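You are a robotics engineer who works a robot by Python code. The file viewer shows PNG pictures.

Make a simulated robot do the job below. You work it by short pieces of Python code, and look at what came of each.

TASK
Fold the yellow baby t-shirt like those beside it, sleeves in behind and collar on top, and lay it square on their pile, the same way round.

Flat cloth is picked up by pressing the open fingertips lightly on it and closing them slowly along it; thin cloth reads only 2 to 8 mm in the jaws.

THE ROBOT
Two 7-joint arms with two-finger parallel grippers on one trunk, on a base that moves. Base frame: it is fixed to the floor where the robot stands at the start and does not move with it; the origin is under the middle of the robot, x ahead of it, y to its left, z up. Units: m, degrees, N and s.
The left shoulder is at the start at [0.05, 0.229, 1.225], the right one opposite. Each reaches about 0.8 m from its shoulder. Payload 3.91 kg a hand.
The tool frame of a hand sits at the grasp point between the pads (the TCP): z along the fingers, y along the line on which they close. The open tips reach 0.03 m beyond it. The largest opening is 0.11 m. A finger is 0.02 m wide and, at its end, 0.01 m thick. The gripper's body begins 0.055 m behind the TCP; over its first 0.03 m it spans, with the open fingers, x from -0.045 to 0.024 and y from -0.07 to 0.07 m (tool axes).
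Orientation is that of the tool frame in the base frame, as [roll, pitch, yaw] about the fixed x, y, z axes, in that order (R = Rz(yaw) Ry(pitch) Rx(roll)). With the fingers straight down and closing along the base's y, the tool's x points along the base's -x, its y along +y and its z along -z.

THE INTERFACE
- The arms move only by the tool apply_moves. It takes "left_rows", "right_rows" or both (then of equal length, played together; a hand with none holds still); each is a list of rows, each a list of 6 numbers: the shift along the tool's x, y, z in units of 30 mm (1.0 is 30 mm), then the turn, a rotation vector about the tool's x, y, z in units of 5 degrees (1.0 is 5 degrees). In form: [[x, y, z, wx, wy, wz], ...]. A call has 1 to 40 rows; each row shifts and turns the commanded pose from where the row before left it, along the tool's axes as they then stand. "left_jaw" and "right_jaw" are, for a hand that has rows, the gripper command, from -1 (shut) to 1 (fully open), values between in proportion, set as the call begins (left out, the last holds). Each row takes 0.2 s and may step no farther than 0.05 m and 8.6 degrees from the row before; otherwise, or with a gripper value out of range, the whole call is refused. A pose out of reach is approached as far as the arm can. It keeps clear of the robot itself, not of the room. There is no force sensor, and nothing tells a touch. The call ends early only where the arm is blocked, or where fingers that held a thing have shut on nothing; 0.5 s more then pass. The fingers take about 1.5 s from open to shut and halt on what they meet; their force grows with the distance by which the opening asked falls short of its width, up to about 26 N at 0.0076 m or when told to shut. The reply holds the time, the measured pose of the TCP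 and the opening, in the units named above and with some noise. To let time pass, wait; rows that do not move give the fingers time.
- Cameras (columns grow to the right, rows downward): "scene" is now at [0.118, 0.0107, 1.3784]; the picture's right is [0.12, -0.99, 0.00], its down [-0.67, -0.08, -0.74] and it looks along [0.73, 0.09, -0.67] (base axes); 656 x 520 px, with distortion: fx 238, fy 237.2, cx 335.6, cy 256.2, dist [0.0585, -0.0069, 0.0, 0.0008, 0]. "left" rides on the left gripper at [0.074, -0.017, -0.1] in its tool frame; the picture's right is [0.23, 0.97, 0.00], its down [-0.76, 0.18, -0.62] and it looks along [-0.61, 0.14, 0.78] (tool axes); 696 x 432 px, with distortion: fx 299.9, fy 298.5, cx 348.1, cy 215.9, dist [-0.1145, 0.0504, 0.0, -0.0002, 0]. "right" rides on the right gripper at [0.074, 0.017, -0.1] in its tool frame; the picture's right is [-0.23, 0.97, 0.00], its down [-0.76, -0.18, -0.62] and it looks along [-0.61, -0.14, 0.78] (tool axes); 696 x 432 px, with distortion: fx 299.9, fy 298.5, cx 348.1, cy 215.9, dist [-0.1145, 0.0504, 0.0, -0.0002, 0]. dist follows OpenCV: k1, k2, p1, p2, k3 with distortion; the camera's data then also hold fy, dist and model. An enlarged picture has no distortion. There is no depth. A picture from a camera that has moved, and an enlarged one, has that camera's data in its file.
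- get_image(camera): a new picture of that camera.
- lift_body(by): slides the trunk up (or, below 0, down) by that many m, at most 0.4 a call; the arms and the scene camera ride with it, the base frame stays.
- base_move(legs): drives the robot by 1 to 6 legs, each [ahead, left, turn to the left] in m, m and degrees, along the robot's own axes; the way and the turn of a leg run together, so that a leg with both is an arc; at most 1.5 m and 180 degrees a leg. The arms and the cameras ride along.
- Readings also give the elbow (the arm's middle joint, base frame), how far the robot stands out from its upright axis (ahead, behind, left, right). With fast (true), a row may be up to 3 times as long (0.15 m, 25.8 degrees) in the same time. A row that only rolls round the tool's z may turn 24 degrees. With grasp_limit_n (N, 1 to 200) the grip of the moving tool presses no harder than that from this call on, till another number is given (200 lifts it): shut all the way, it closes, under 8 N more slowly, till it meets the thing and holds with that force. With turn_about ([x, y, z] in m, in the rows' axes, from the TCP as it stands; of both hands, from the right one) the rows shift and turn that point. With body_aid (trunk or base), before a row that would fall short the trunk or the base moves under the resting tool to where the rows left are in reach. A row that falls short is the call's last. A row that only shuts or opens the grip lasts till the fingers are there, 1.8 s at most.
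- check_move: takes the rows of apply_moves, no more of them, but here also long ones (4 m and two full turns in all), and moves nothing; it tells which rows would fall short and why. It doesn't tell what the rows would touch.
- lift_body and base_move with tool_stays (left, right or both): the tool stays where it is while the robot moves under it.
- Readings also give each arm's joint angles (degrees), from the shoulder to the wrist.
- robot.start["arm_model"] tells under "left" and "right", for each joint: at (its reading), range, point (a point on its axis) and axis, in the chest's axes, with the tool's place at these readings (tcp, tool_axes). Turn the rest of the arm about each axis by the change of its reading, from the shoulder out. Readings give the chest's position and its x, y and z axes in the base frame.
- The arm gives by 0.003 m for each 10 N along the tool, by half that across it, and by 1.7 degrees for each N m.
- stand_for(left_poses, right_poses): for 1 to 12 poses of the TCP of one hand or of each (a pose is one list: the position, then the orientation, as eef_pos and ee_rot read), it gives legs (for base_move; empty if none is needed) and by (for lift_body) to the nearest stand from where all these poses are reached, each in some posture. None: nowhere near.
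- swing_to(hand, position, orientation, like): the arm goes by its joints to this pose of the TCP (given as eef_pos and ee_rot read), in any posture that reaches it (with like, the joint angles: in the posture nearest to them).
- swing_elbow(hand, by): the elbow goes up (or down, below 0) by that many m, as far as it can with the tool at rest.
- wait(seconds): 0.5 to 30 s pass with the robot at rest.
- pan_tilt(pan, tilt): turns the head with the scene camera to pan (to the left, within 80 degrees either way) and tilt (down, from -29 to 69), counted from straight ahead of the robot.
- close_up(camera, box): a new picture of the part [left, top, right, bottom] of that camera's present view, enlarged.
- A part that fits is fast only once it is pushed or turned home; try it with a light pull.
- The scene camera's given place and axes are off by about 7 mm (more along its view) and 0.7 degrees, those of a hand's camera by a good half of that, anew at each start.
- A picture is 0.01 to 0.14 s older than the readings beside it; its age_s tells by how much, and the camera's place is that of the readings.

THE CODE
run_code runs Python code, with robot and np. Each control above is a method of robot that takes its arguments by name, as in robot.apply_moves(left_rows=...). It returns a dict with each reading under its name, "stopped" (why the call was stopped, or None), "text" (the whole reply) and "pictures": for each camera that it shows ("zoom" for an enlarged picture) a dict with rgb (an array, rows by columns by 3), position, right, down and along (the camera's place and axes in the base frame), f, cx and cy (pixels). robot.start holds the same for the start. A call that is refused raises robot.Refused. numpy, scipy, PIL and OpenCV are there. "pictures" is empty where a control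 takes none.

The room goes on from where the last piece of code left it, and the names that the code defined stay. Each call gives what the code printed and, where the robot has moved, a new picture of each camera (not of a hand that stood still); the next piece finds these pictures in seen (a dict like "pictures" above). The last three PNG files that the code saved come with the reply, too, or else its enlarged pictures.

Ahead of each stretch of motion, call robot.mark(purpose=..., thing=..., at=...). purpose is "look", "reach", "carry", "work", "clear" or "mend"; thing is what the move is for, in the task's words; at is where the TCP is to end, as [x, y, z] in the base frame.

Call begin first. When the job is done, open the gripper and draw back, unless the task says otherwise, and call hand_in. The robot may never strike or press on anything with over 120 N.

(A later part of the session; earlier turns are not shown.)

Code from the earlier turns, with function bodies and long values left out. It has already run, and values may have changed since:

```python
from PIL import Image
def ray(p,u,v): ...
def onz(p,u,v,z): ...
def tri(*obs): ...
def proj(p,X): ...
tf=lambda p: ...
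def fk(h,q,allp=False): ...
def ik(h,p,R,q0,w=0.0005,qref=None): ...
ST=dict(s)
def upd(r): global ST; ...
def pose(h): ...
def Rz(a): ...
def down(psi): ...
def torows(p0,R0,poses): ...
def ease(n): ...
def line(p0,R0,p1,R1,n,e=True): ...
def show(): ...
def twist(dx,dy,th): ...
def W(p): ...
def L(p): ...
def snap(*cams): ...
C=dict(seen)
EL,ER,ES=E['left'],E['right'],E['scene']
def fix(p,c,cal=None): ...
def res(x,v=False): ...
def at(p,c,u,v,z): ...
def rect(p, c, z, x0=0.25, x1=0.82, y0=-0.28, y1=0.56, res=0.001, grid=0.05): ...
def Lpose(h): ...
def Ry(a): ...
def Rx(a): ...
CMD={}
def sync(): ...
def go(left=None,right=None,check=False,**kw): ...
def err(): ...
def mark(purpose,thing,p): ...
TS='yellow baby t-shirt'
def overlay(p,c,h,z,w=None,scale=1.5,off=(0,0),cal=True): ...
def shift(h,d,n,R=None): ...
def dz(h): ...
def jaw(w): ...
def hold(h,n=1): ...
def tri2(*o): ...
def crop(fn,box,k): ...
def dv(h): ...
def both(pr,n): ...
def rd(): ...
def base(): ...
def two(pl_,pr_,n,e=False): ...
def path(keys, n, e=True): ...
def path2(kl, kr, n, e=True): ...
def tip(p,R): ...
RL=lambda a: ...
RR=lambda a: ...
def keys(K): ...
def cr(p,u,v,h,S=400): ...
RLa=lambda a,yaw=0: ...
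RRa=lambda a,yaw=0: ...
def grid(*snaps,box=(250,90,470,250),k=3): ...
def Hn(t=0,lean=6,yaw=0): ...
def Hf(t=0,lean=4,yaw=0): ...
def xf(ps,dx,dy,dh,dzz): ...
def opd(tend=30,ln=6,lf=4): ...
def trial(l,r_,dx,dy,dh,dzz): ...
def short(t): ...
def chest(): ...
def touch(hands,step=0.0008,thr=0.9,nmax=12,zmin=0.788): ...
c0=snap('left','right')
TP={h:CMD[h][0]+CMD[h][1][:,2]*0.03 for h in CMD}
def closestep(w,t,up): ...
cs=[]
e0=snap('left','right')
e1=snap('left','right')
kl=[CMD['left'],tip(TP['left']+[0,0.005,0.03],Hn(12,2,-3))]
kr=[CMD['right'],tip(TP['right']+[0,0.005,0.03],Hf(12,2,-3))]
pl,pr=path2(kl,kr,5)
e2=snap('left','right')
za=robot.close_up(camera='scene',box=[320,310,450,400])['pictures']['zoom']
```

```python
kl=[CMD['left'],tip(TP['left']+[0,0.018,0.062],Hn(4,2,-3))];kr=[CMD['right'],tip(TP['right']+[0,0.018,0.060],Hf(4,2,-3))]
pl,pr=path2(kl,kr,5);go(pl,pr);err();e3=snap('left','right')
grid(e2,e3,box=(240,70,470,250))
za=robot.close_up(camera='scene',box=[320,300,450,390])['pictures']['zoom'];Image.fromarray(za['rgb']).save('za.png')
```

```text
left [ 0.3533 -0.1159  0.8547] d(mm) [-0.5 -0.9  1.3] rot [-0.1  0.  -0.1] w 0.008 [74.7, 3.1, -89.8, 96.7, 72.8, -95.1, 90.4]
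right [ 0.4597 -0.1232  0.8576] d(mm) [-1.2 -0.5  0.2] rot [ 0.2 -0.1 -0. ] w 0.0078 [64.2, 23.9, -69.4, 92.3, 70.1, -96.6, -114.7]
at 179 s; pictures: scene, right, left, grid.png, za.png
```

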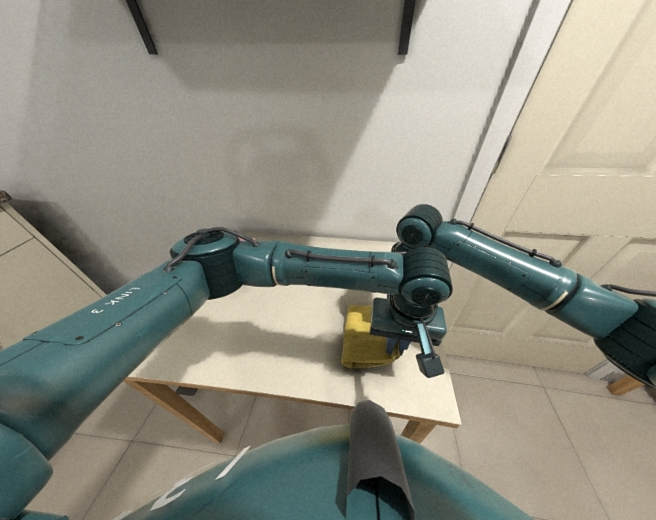

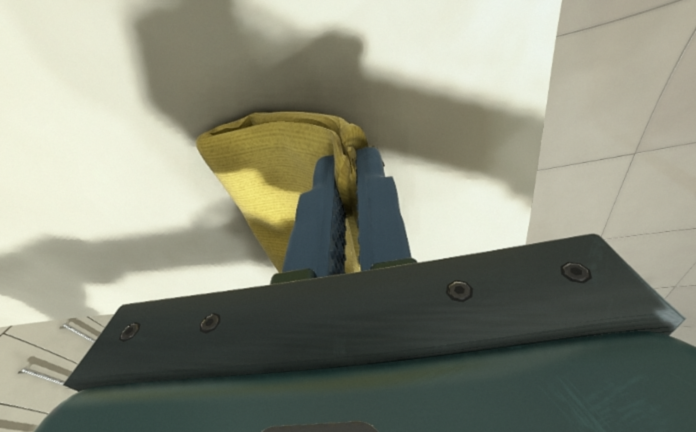

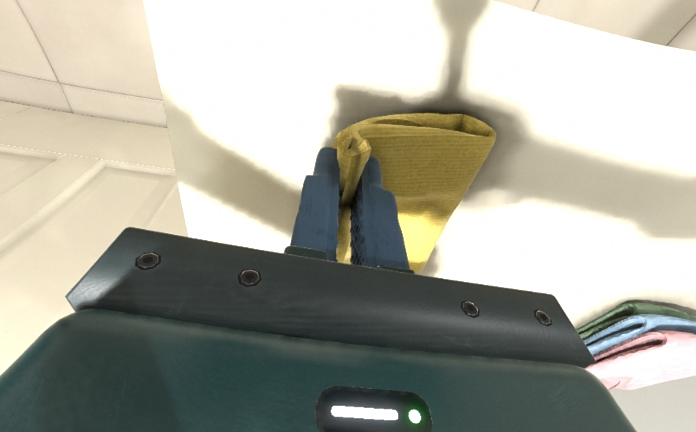

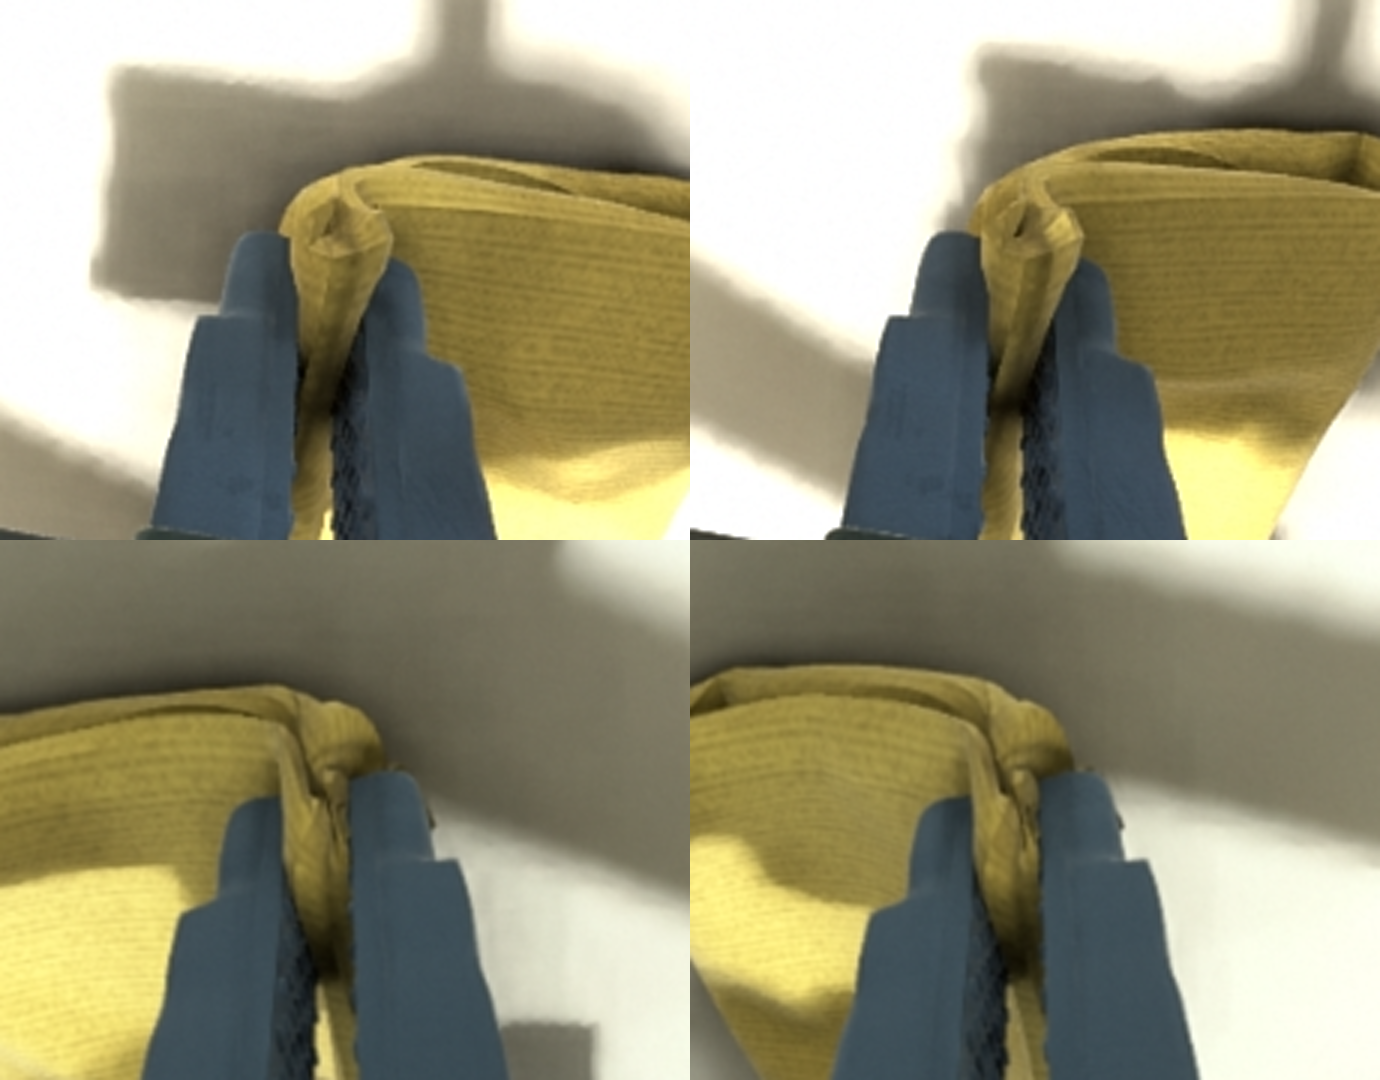

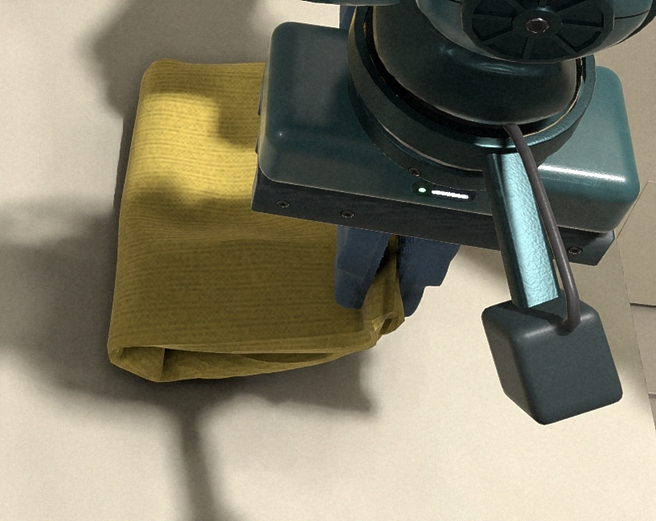

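```python
def pair(m,psi,t,lean):
    m=np.array(m,float);d=Rz(psi-1)@np.array([0.0527,0,0])
    return tip(m-d+[0,0,-0.002],Hn(t,lean,psi)),tip(m+d+[0,0,0.002],Hf(t,lean,psi))
def pk(K):
    ks=[pair(*k) for k in K];return [CMD['left']]+[k[0] for k in ks],[CMD['right']]+[k[1] for k in ks]
print([ (CMD[h][0]+0.03*CMD[h][1][:,2]) for h in CMD],[k[0]+0.03*k[1][:,2] for k in pair([0.4075,-0.1167,0.8255],-3,4,2)])
K=[([0.41,-0.07,0.875],-3,0,2),([0.415,-0.04,0.915],-10,0,3),([0.43,0.0,0.935],-55,0,4),([0.45,0.04,0.94],-102.5,0,5)]
pl,pr=path2(*pk(K),26);t=go(pl,pr,check=True);print(t)
print(max(np.linalg.norm(a[0]+0.03*a[1][:,2]-b[0]-0.03*b[1][:,2]) for a,b in zip(pl,pr)),min(np.linalg.norm(a[0]+0.03*a[1][:,2]-b[0]-0.03*b[1][:,2]) for a,b in zip(pl,pr)))
# reach at the pile from the intended stand
for dx,dy,dh,dzz in[(0.085,0.30,5,0.04),(0.085,0.30,5,0.0)]:
  for tt in(0,-8,-14):
    ks=[pair([0.53,0.368,0.94],-97.5,0,5),pair([0.65,0.355,0.84],-97.5,tt,8),pair([0.70,0.348,0.835],-97.5,10,8)]
    c=chest()[0]
    f=lambda ps:[(Rz(-dh)@(p-np.array([c[0]+dx,c[1]+dy,dzz]))+np.array([c[0],c[1],0]),Rz(-dh)@Q_) for p,Q_ in ps]
    l=[pl[8],pl[15],pl[20],pl[-1]]+f([k[0] for k in ks]);r_=[pr[8],pr[15],pr[20],pr[-1]]+f([k[1] for k in ks])
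    print((dx,dy,dh,dzz),tt,short(go(l,r_,check=True)))
```

```text
[array([ 0.355 , -0.113 ,  0.8235]), array([ 0.46  , -0.1205,  0.8275])] [array([ 0.3549, -0.113 ,  0.8235]), array([ 0.4601, -0.1204,  0.8275])]
every row is in reach
0.10598864094956956 0.10229639778948213
(0.085, 0.3, 5, 0.04) 0 OK
(0.085, 0.3, 5, 0.04) -8 OK
(0.085, 0.3, 5, 0.04) -14 left ['row 6: the arm is stretched; short by 0.005 m']
(0.085, 0.3, 5, 0.0) 0 OK
(0.085, 0.3, 5, 0.0) -8 OK
(0.085, 0.3, 5, 0.0) -14 OK
at 179 s; pictures: scene
```

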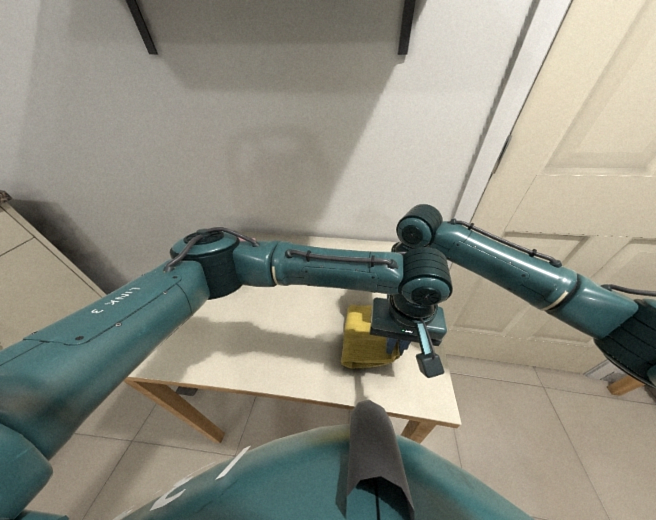

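```python
print('leg foot',at(C['scene'],'s',278,369,0),L(onz(fix(C['left'],'l'),405,105,0)),at(ES,'s',240,452,0.1))
K=[([0.41,-0.07,0.875],-3,0,2),([0.412,-0.04,0.92],-8,0,3),([0.42,-0.015,0.945],-32,0,3.5),([0.43,0.005,0.955],-56,0,4),([0.435,0.025,0.96],-80,0,4.5),([0.44,0.045,0.96],-104,0,5)]
pl,pr=path2(*pk(K),26);t=go(pl,pr,check=True);print(t)
if t.startswith('every'):
    mark('carry',TS,[0.44,0.10,0.99]);go(pl,pr);err()
    za=robot.close_up(camera='scene',box=[240,200,420,350])['pictures']['zoom']
```

```text
leg foot [0.304  0.5034 0.    ] [0.3001 0.5081 0.    ] [0.2836 0.4488 0.1   ]
every row is in reach
left [0.4545 0.0981 0.9886] d(mm) [ 0.2 -0.4  0.7] rot [0.  0.1 0.1] w 0.0076 [83.9, 39.3, -72.5, 100.5, 91.3, -100.6, -42.7]
right [ 0.4248 -0.0091  0.9929] d(mm) [-0.9 -0.6  1. ] rot [ 0.2  0.  -0.2] w 0.0073 [84.0, 8.0, -72.8, 90.4, 83.6, -101.2, 4.5]
at 185 s; pictures: scene, right, left, 350_zoom.png
```

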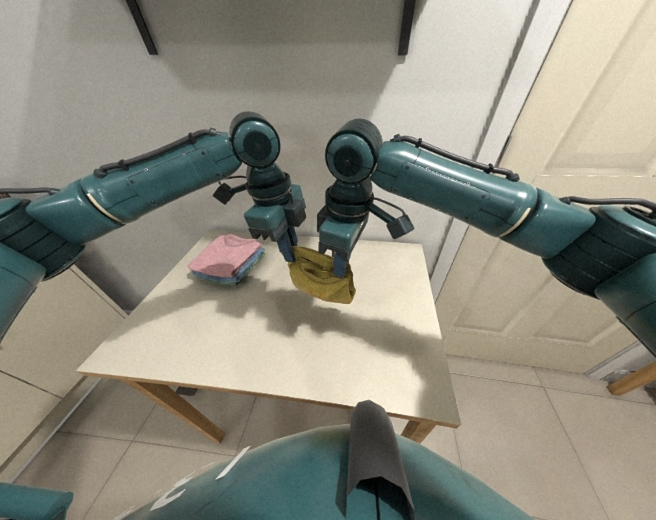

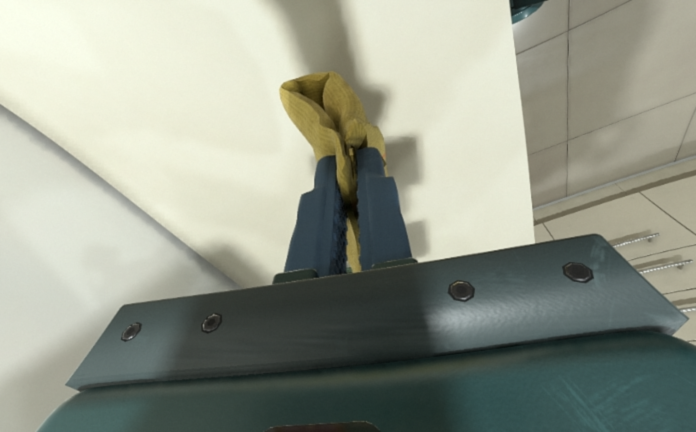

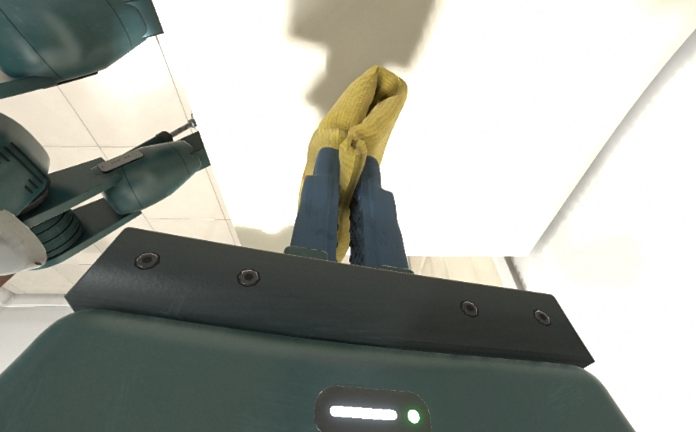

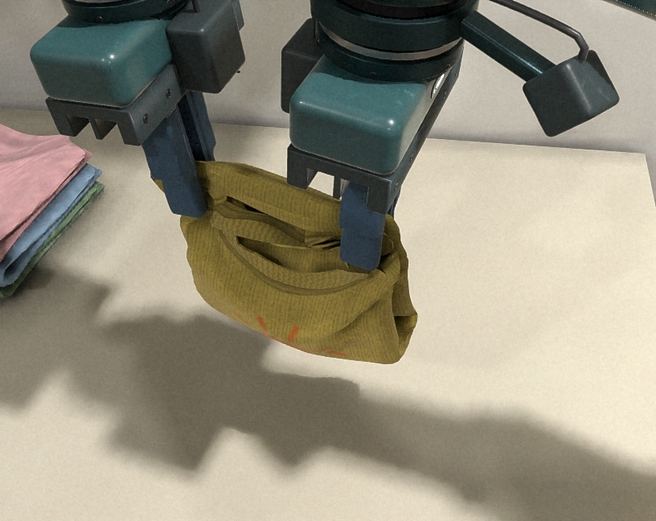

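```python
T0=dict(seen);c=chest()[0]
for uv in[(48,160),(45,255),(100,175),(205,148),(160,20)]:
    print(uv,[np.round((L(onz(T0['left'],*uv,z))-[c[0],c[1],0])[:2],3) for z in(0.55,0.65,0.75,0.85)])
print('bottom R',tri2(('s',za,417,320),('r',T0['right'],280,90)),tri2(('s',za,398,362),('r',T0['right'],333,72)))
zl=robot.close_up(camera='left',box=[260,50,460,230])['pictures']['zoom']
zr=robot.close_up(camera='right',box=[240,50,440,230])['pictures']['zoom']
```

```text
(48, 160) [array([-0.23 , -0.099]), array([-0.1  , -0.036]), array([0.03 , 0.026]), array([0.16 , 0.089])]
(45, 255) [array([-0.504, -0.444]), array([-0.323, -0.316]), array([-0.141, -0.189]), array([ 0.04 , -0.062])]
(100, 175) [array([-0.133, -0.141]), array([-0.021, -0.07 ]), array([0.091, 0.   ]), array([0.203, 0.071])]
(205, 148) [array([ 0.149, -0.075]), array([ 0.208, -0.017]), array([0.267, 0.041]), array([0.326, 0.099])]
(160, 20) [array([0.152, 0.159]), array([0.21 , 0.173]), array([0.269, 0.187]), array([0.327, 0.201])]
bottom R (array([ 0.4642, -0.0368,  0.8595]), [0.0017, 0.0017]) (array([ 0.4244, -0.0289,  0.8644]), [0.0003, 0.0003])
at 185 s; pictures: 352_zoom.png, 353_zoom.png
```

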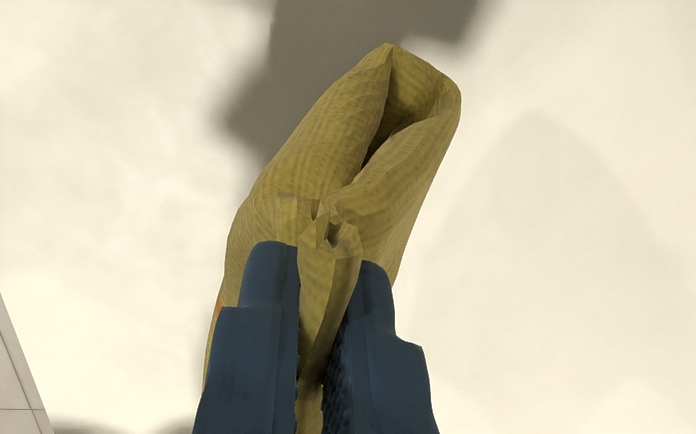

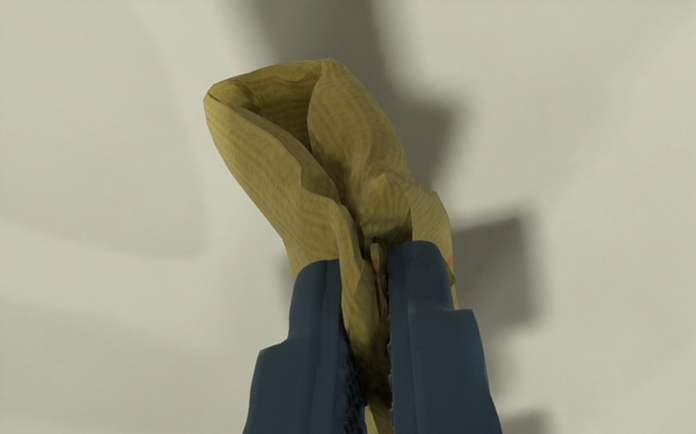

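```python
c,h=chest();d=Rz(-h)@(np.array([0.08,0.235,0])-[c[0],c[1],0]);leg=twist(d[0],d[1],6.5-h);print(leg)
mark('carry',TS,[0.52,0.43,0.99])
r=upd(robot.base_move(legs=[leg]));print(r['stopped']);sync();err();print(chest())
za=robot.close_up(camera='scene',box=[230,200,410,350])['pictures']['zoom']
```

```text
[0.10036871579064376, 0.2823342573250467, 6.71]
None
left [0.5158 0.4367 0.9884] d(mm) [0. 0. 0.] rot [0. 0. 0.] w 0.0076 [83.9, 39.3, -72.5, 100.6, 91.3, -100.7, -43.0]
right [0.5004 0.3263 0.9927] d(mm) [0. 0. 0.] rot [0. 0. 0.] w 0.0073 [84.0, 8.0, -72.8, 90.4, 83.6, -101.2, 4.4]
(array([0.0795, 0.2297, 1.1257]), np.float64(7.02))
at 189 s; pictures: scene, right, left, 355_zoom.png
```

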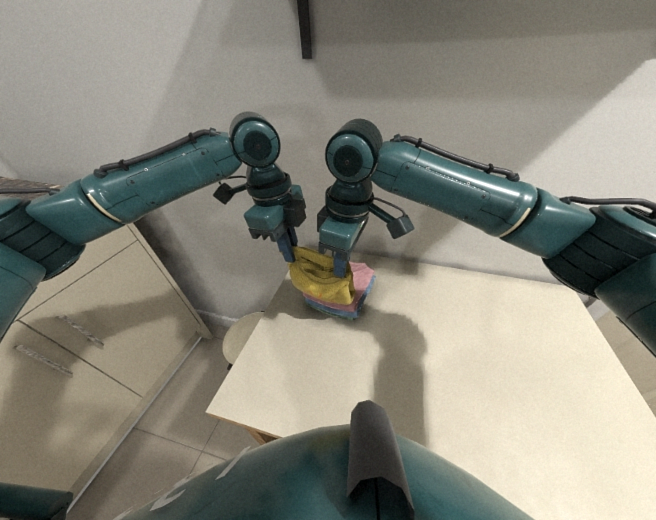

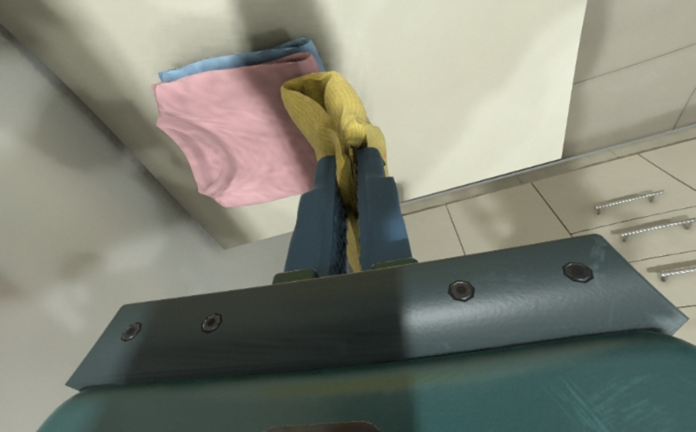

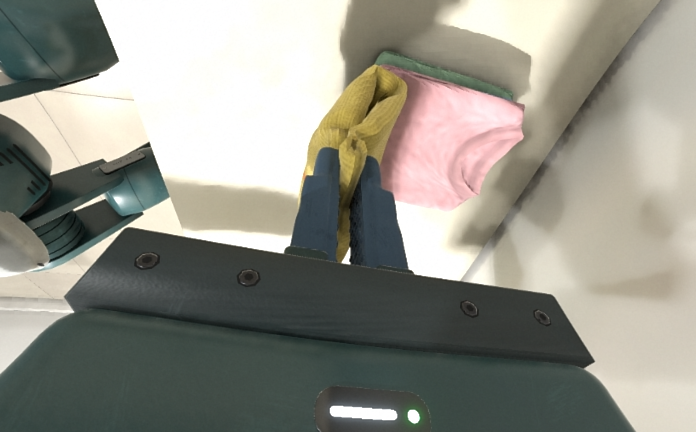

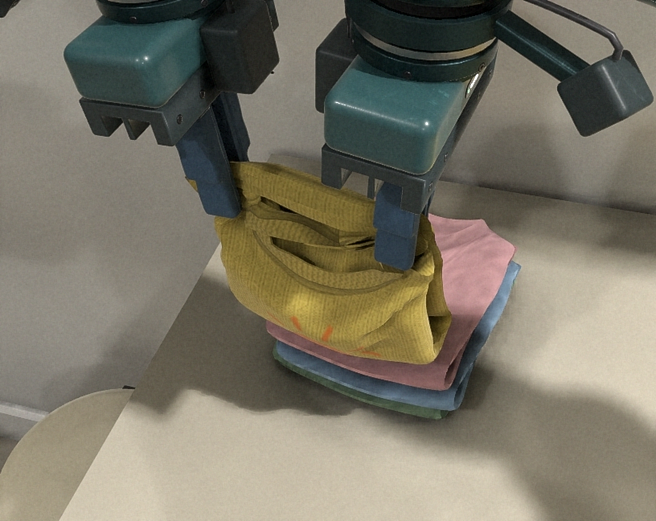

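```python
T1=dict(seen)
print('pink far-right',tri2(('s',za,515,247),('r',T1['right'],153,86),('l',T1['left'],449,209)))
print('pink near-right',tri2(('s',za,447,385),('r',T1['right'],314,56)))
print('collar tip R',tri2(('s',za,484,220),('r',T1['right'],156,124),('l',T1['left'],478,194)))
print('collar tip L',tri2(('r',T1['right'],199,193),('l',T1['left'],523,137)))
print('far-left',tri2(('r',T1['right'],222,207),('l',T1['left'],524,105)))
print('near-left',at(za,'s',266,328,0.797))
print('bottom R',tri2(('s',za,452,320),('r',T1['right'],280,90)),tri2(('s',za,433,362),('r',T1['right'],333,72)))
print('bottom L',[L(onz(fix(T1['left'],'l'),u,v,0.862)) for u,v in[(377,66),(406,85)]])
Image.fromarray(np.hstack([rect(p,c,0.802,0.47,0.77,0.24,0.48,0.0005,grid=0.025) for p,c in((T1['left'],'l'),(za,'s'),(T1['right'],'r'))])).save('pile.png')
```

```text
pink far-right (array([0.6677, 0.2727, 0.8059]), [0.0027, 0.0016, 0.0014])
pink near-right (array([0.517 , 0.2998, 0.8237]), [0.0009, 0.0009])
collar tip R (array([0.6954, 0.3023, 0.8043]), [0.0023, 0.0026, 0.0006])
collar tip L (array([0.7098, 0.3894, 0.8069]), [0.0021, 0.0021])
far-left (array([0.6993, 0.4208, 0.8013]), [0.0001, 0.0001])
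near-left [0.5534 0.4418 0.797 ]
bottom R (array([0.5428, 0.3036, 0.8598]), [0.0019, 0.0019]) (array([0.5026, 0.3065, 0.8645]), [0.0001, 0.0001])
bottom L [array([0.5365, 0.4557, 0.862 ]), array([0.561 , 0.4444, 0.862 ])]
at 189 s; pictures: pile.png
```

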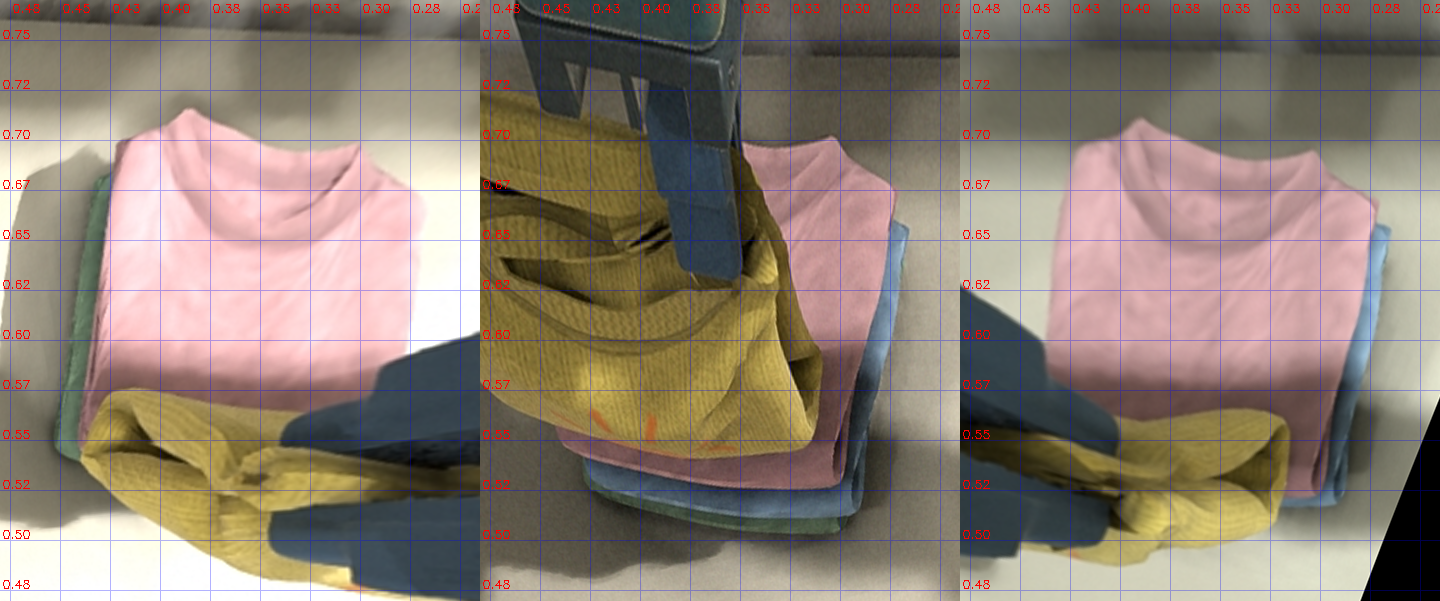

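```python
ax=lambda x:0.369-(x-0.536)*0.148
def pk(K):
    ks=[pair(*k) for k in K];return [CMD['left']]+[k[0] for k in ks],[CMD['right']]+[k[1] for k in ks]
KA=[([x,ax(x),z],-97.5,t,l) for x,z,t,l in[(0.493,0.93,0,5),(0.505,0.908,-2,5),(0.552,0.905,-6,6),(0.598,0.885,-10,7)]]
KB=[([x,ax(x),z],-97.5,t,l) for x,z,t,l in[(0.625,0.857,-13,8),(0.638,0.838,-14,8)]]
pl,pr=path2(*pk(KA+KB),24);t=go(pl,pr,check=True);print(t)
if t.startswith('every'):
    pl,pr=path2(*pk(KA),15)
    mark('carry',TS,[0.645,0.405,0.866]);go(pl,pr);err()
    za=robot.close_up(camera='scene',box=[260,220,410,340])['pictures']['zoom']
```

```text
every row is in reach
left [0.6109 0.4151 0.9122] d(mm) [-0.5  0.2 -0.1] rot [ 0.1 -0.1 -0. ] w 0.0076 [80.4, 19.0, -76.9, 60.8, 87.9, -100.0, -62.3]
right [0.5949 0.3036 0.9166] d(mm) [0.  0.2 0.3] rot [ 0.3 -0.1 -0.3] w 0.0073 [77.5, 7.4, -72.6, 64.4, 83.7, -95.1, -19.5]
at 192 s; pictures: scene, right, left, 359_zoom.png
```

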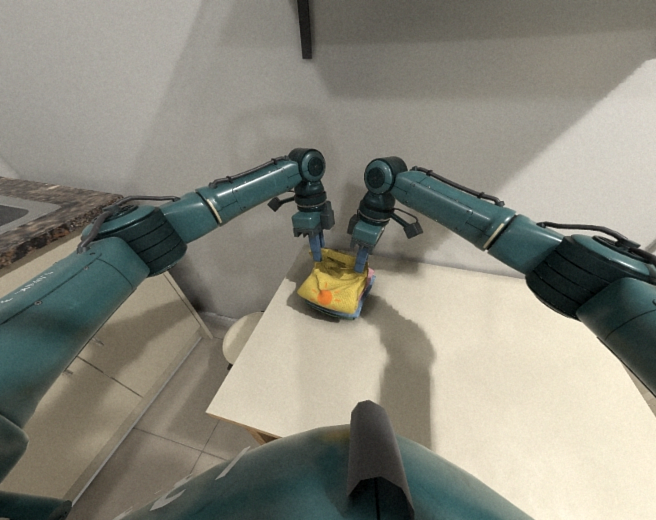

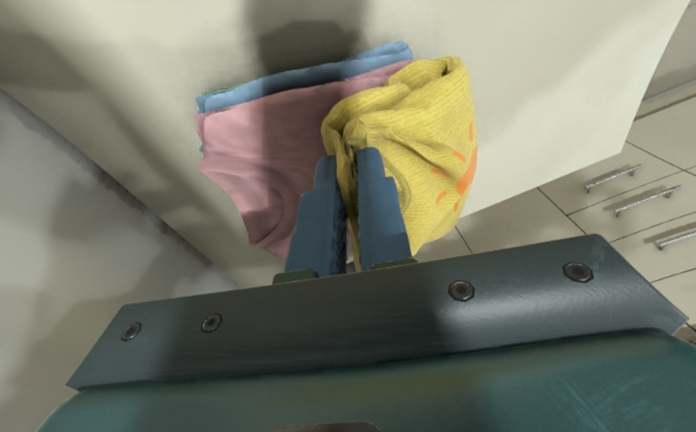

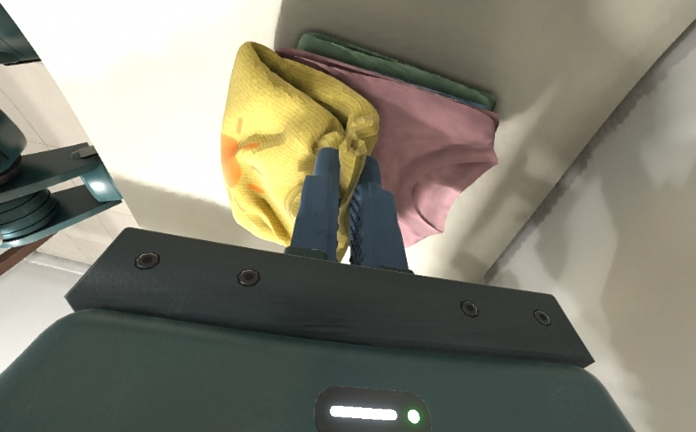

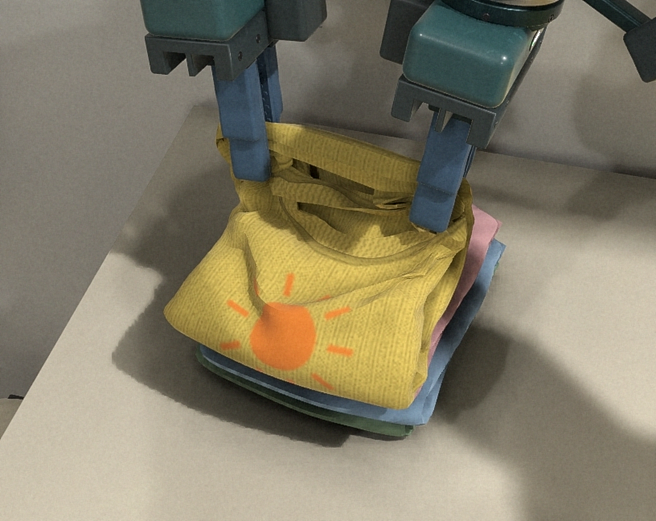

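```python
T2=dict(seen)
print('near-left',tri2(('s',za,164,313),('l',T2['left'],243,42)))
print('near-right',tri2(('s',za,410,404),('r',T2['right'],459,58)))
print('sun',tri2(('s',za,283,337),('r',T2['right'],466,178),('l',T2['left'],230,148)))
Image.fromarray(np.hstack([rect(p,c,0.82,0.47,0.77,0.24,0.48,0.0005,grid=0.025) for p,c in((T2['left'],'l'),(za,'s'),(T2['right'],'r'))])).save('pile.png')
```

```text
near-left (array([0.5301, 0.4462, 0.8316]), [0.0028, 0.0028])
near-right (array([0.5058, 0.2993, 0.8305]), [0.0006, 0.0006])
sun (array([0.518 , 0.3748, 0.8469]), [0.0048, 0.0019, 0.0041])
at 192 s; pictures: pile.png
```

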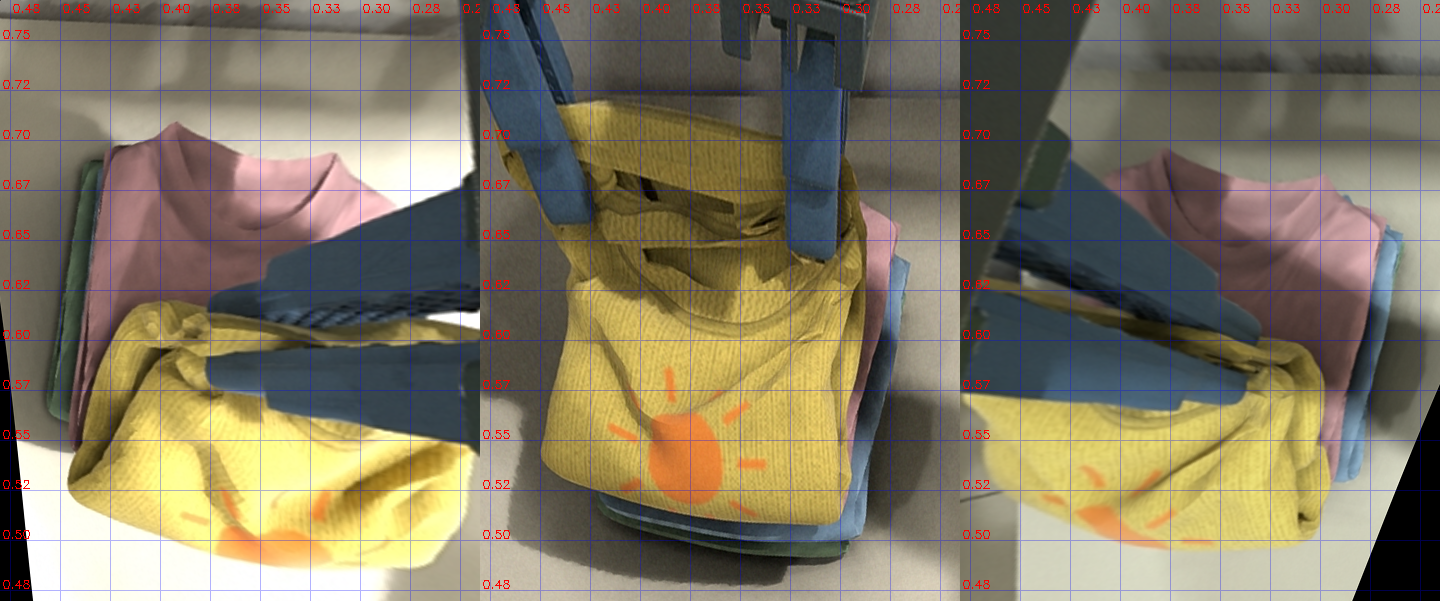

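```python
for tt in(-14,-12,-10,-8):
    KB=[([x,ax(x),z],-97.5,t,l) for x,z,t,l in[(0.628,0.865,-11,8),(0.647,0.842,tt,8)]]
    pl,pr=path2(*pk(KB),9);t=go(pl,pr,check=True);print(tt,short(t))
    if t.startswith('every'):break
if t.startswith('every'):
    go(pl,pr);err()
    za=robot.close_up(camera='scene',box=[270,230,400,334])['pictures']['zoom']
```

```text
-14 left ['row 9: the arm is stretched; short by 0.004 m']
-12 OK
left [0.6608 0.408  0.8697] d(mm) [-0.7 -0.   0.6] rot [ 0.1 -0.3  0.1] w 0.0078 [80.8, 0.4, -78.2, 22.1, 85.0, -96.5, -82.2]
right [0.6444 0.2961 0.8732] d(mm) [-0.4  0.6  0.1] rot [-0.3 -0.2 -0.3] w 0.0073 [76.7, 0.1, -72.7, 40.8, 82.4, -91.5, -35.5]
at 195 s; pictures: scene, right, left, 364_zoom.png
```

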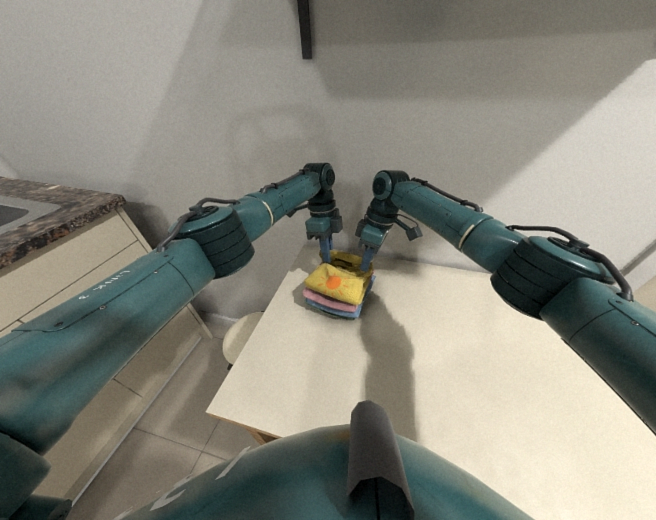

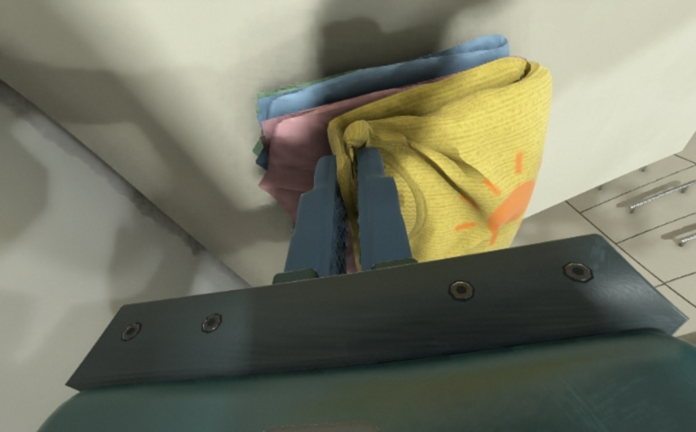

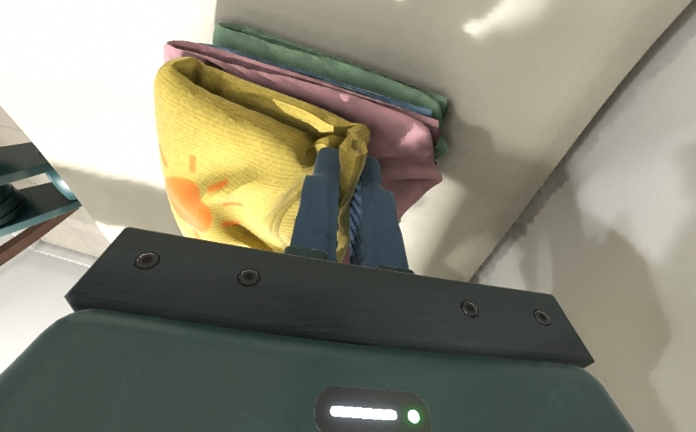

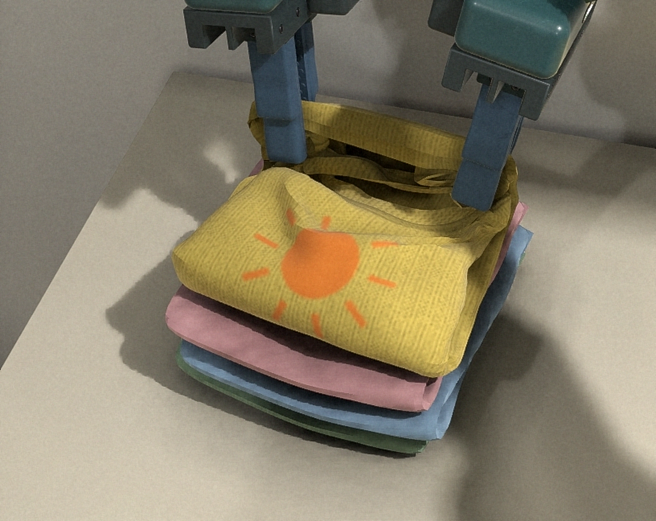

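```python
T3=dict(seen)
print('y near-left',tri2(('s',za,174,262),('l',T3['left'],163,68)))
print('y near-right',tri2(('s',za,445,372),('r',T3['right'],541,63)))
print('p near-left',tri2(('s',za,167,320),('l',T3['left'],166,45)))
print('p near-right',at(za,'s',428,405,0.797))
print('sun',tri2(('s',za,320,263),('r',T3['right'],512,205),('l',T3['left'],189,203)))
Image.fromarray(np.hstack([rect(p,c,0.82,0.47,0.77,0.24,0.48,0.0005,grid=0.025) for p,c in((T3['left'],'l'),(za,'s'),(T3['right'],'r'))])).save('pile.png')
zl=robot.close_up(camera='left',box=[140,10,470,260])['pictures']['zoom']
zr=robot.close_up(camera='right',box=[240,20,570,270])['pictures']['zoom']
Image.fromarray(zl['rgb']).save('zl.png');Image.fromarray(zr['rgb']).save('zr.png')
```

```text
y near-left (array([0.5571, 0.4357, 0.8408]), [0.0018, 0.0018])
y near-right (array([0.5318, 0.2937, 0.8304]), [0.0005, 0.0005])
p near-left (array([0.5407, 0.4373, 0.815 ]), [0.0027, 0.0027])
p near-right [0.5352 0.3005 0.797 ]
sun (array([0.5607, 0.3585, 0.8561]), [0.0015, 0.0027, 0.0023])
at 195 s; pictures: pile.png, zl.png, zr.png
```

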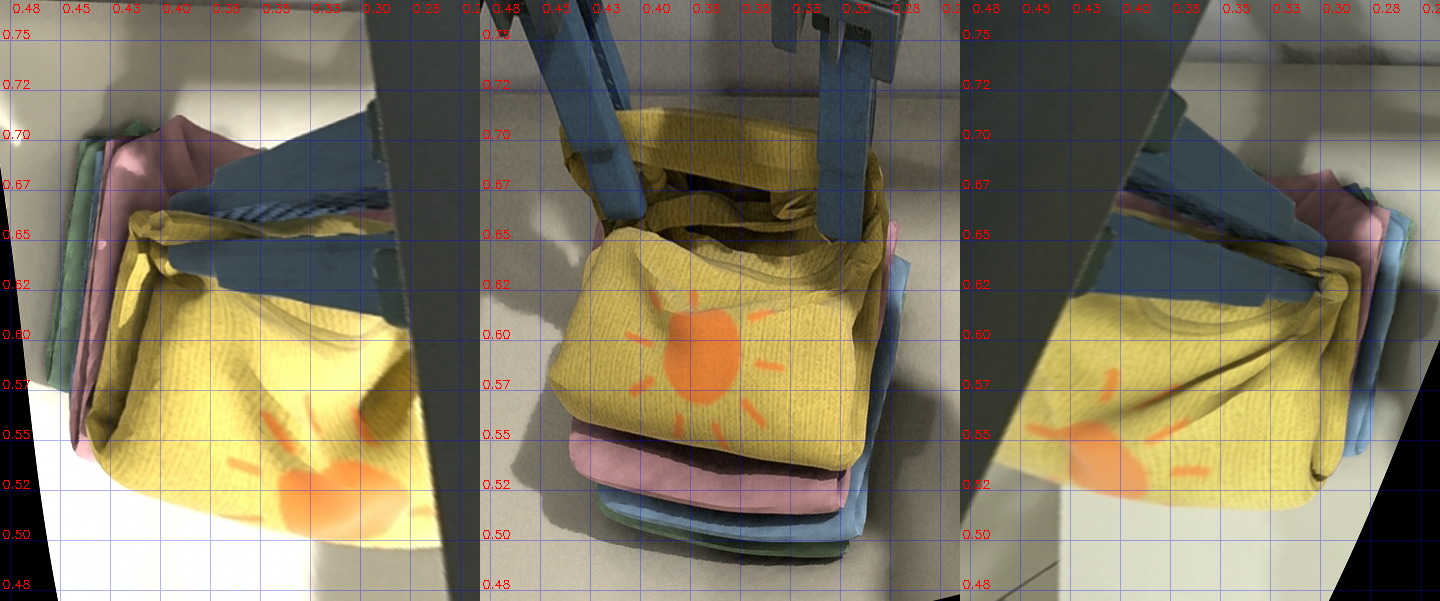

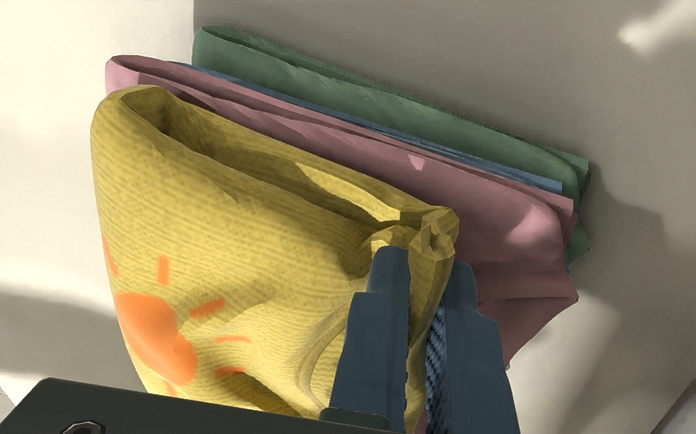

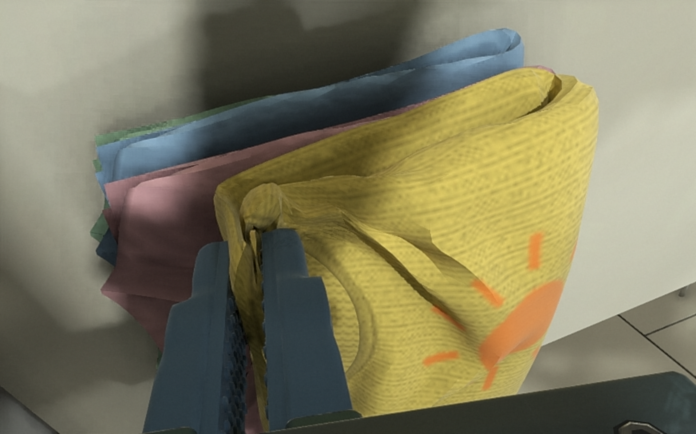

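```python
KB=[([0.642,ax(0.642)+0.003,0.838],-97.5,-12,8)]
pl,pr=path2(*pk(KB),3);go(pl,pr)
mark('clear',TS,[0.69,0.40,0.87])
go(hold('left',2),hold('right',2),left_jaw=jaw(0.03),right_jaw=jaw(0.03));err()
za=robot.close_up(camera='scene',box=[285,232,390,316])['pictures']['zoom']
zl=robot.close_up(camera='left',box=[220,50,480,260])['pictures']['zoom']
zr=robot.close_up(camera='right',box=[230,50,490,260])['pictures']['zoom']
```

```text
left [0.6562 0.4116 0.8652] d(mm) [-0.2 -0.1  0.1] rot [-0.1 -0.   0. ] w 0.0296 [79.9, 2.9, -78.0, 26.4, 85.1, -96.6, -80.4]
right [0.6402 0.2995 0.8692] d(mm) [0.4 0.3 0.1] rot [ 0.3 -0.2 -0.2] w 0.0302 [75.9, 0.5, -72.5, 42.5, 82.3, -91.0, -34.6]
at 201 s; pictures: scene, right, left, 370_zoom.png, 371_zoom.png, 372_zoom.png
```

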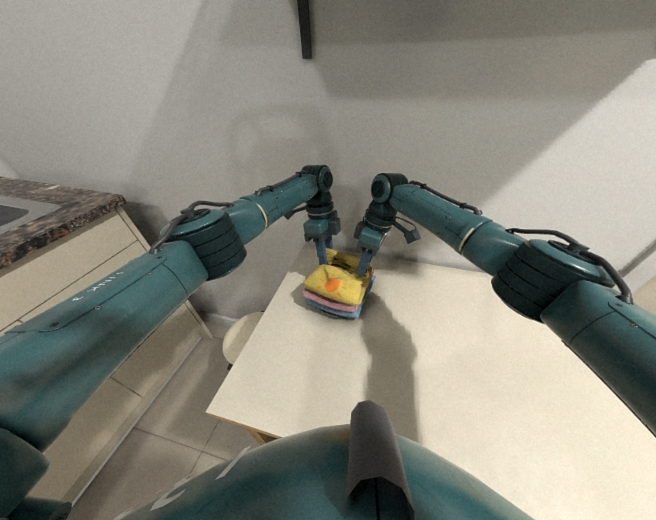

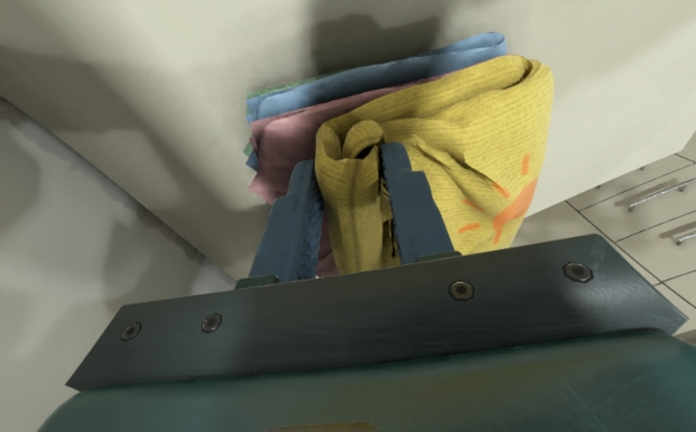

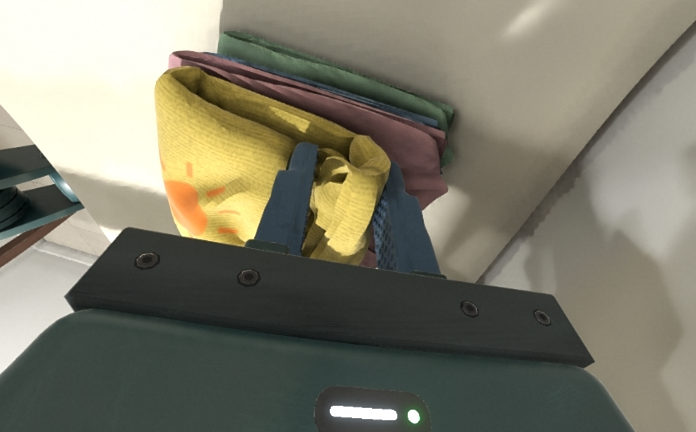

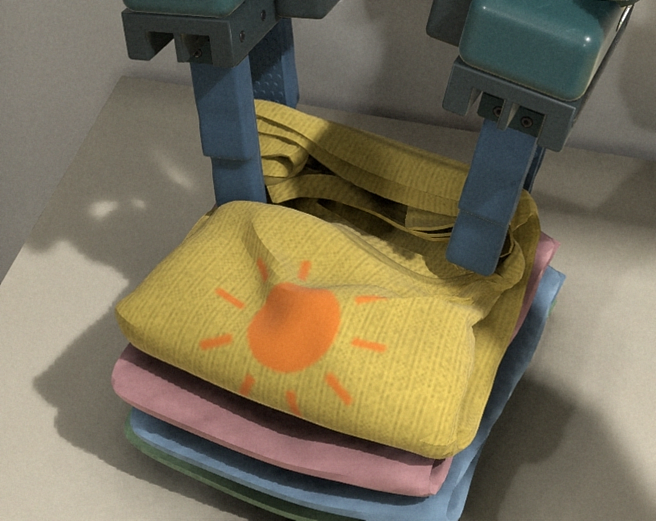

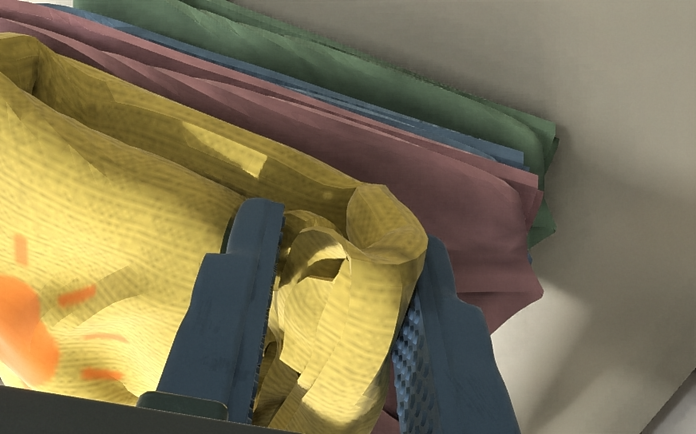

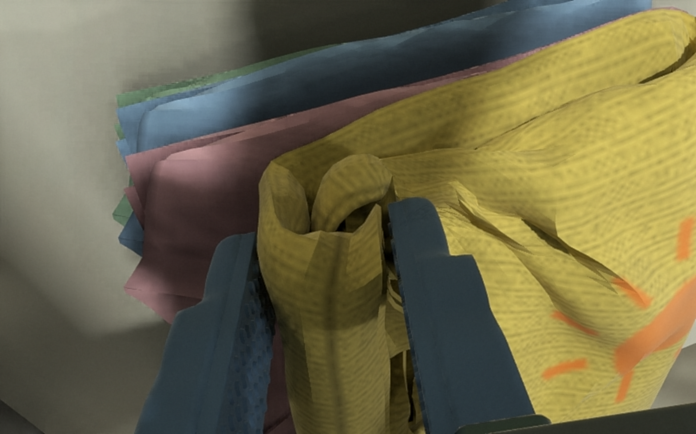

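```python
mk=lambda K:[([x,ax(x)+0.003,z],-97.5,t,l) for x,z,t,l in K]
K1=mk([(0.662,0.838,-5,7)]);K2=mk([(0.69,0.841,6,6),(0.716,0.846,16,5)])
pl,pr=path2(*pk(K1+K2),12);t=go(pl,pr,check=True);print(t)
if t.startswith('every'):
    mark('work',TS,[0.715,0.40,0.875])
    pl,pr=path2(*pk(K1),3,e=False);go(pl,pr);f0=snap('left','right')
    pl,pr=path2(*pk(K2),8,e=False);go(pl,pr,left_jaw=jaw(0.05),right_jaw=jaw(0.05));err()
    za=robot.close_up(camera='scene',box=[285,232,390,322])['pictures']['zoom']
    grid(f0,box=(220,60,480,260),k=2);Image.fromarray(za['rgb']).save('za.png')
```

```text
every row is in reach
left [0.716  0.4016 0.8728] d(mm) [0.  0.5 0.1] rot [-0.1  0.2 -0.2] w 0.0498 [78.9, 13.1, -80.8, 49.2, 76.7, -71.3, -69.8]
right [0.6995 0.2919 0.8769] d(mm) [-0.2  0.2  0.2] rot [0.2 0.  0. ] w 0.0504 [79.5, 3.9, -83.2, 53.2, 65.9, -76.8, -25.8]
at 204 s; pictures: scene, right, left, grid.png, za.png
```

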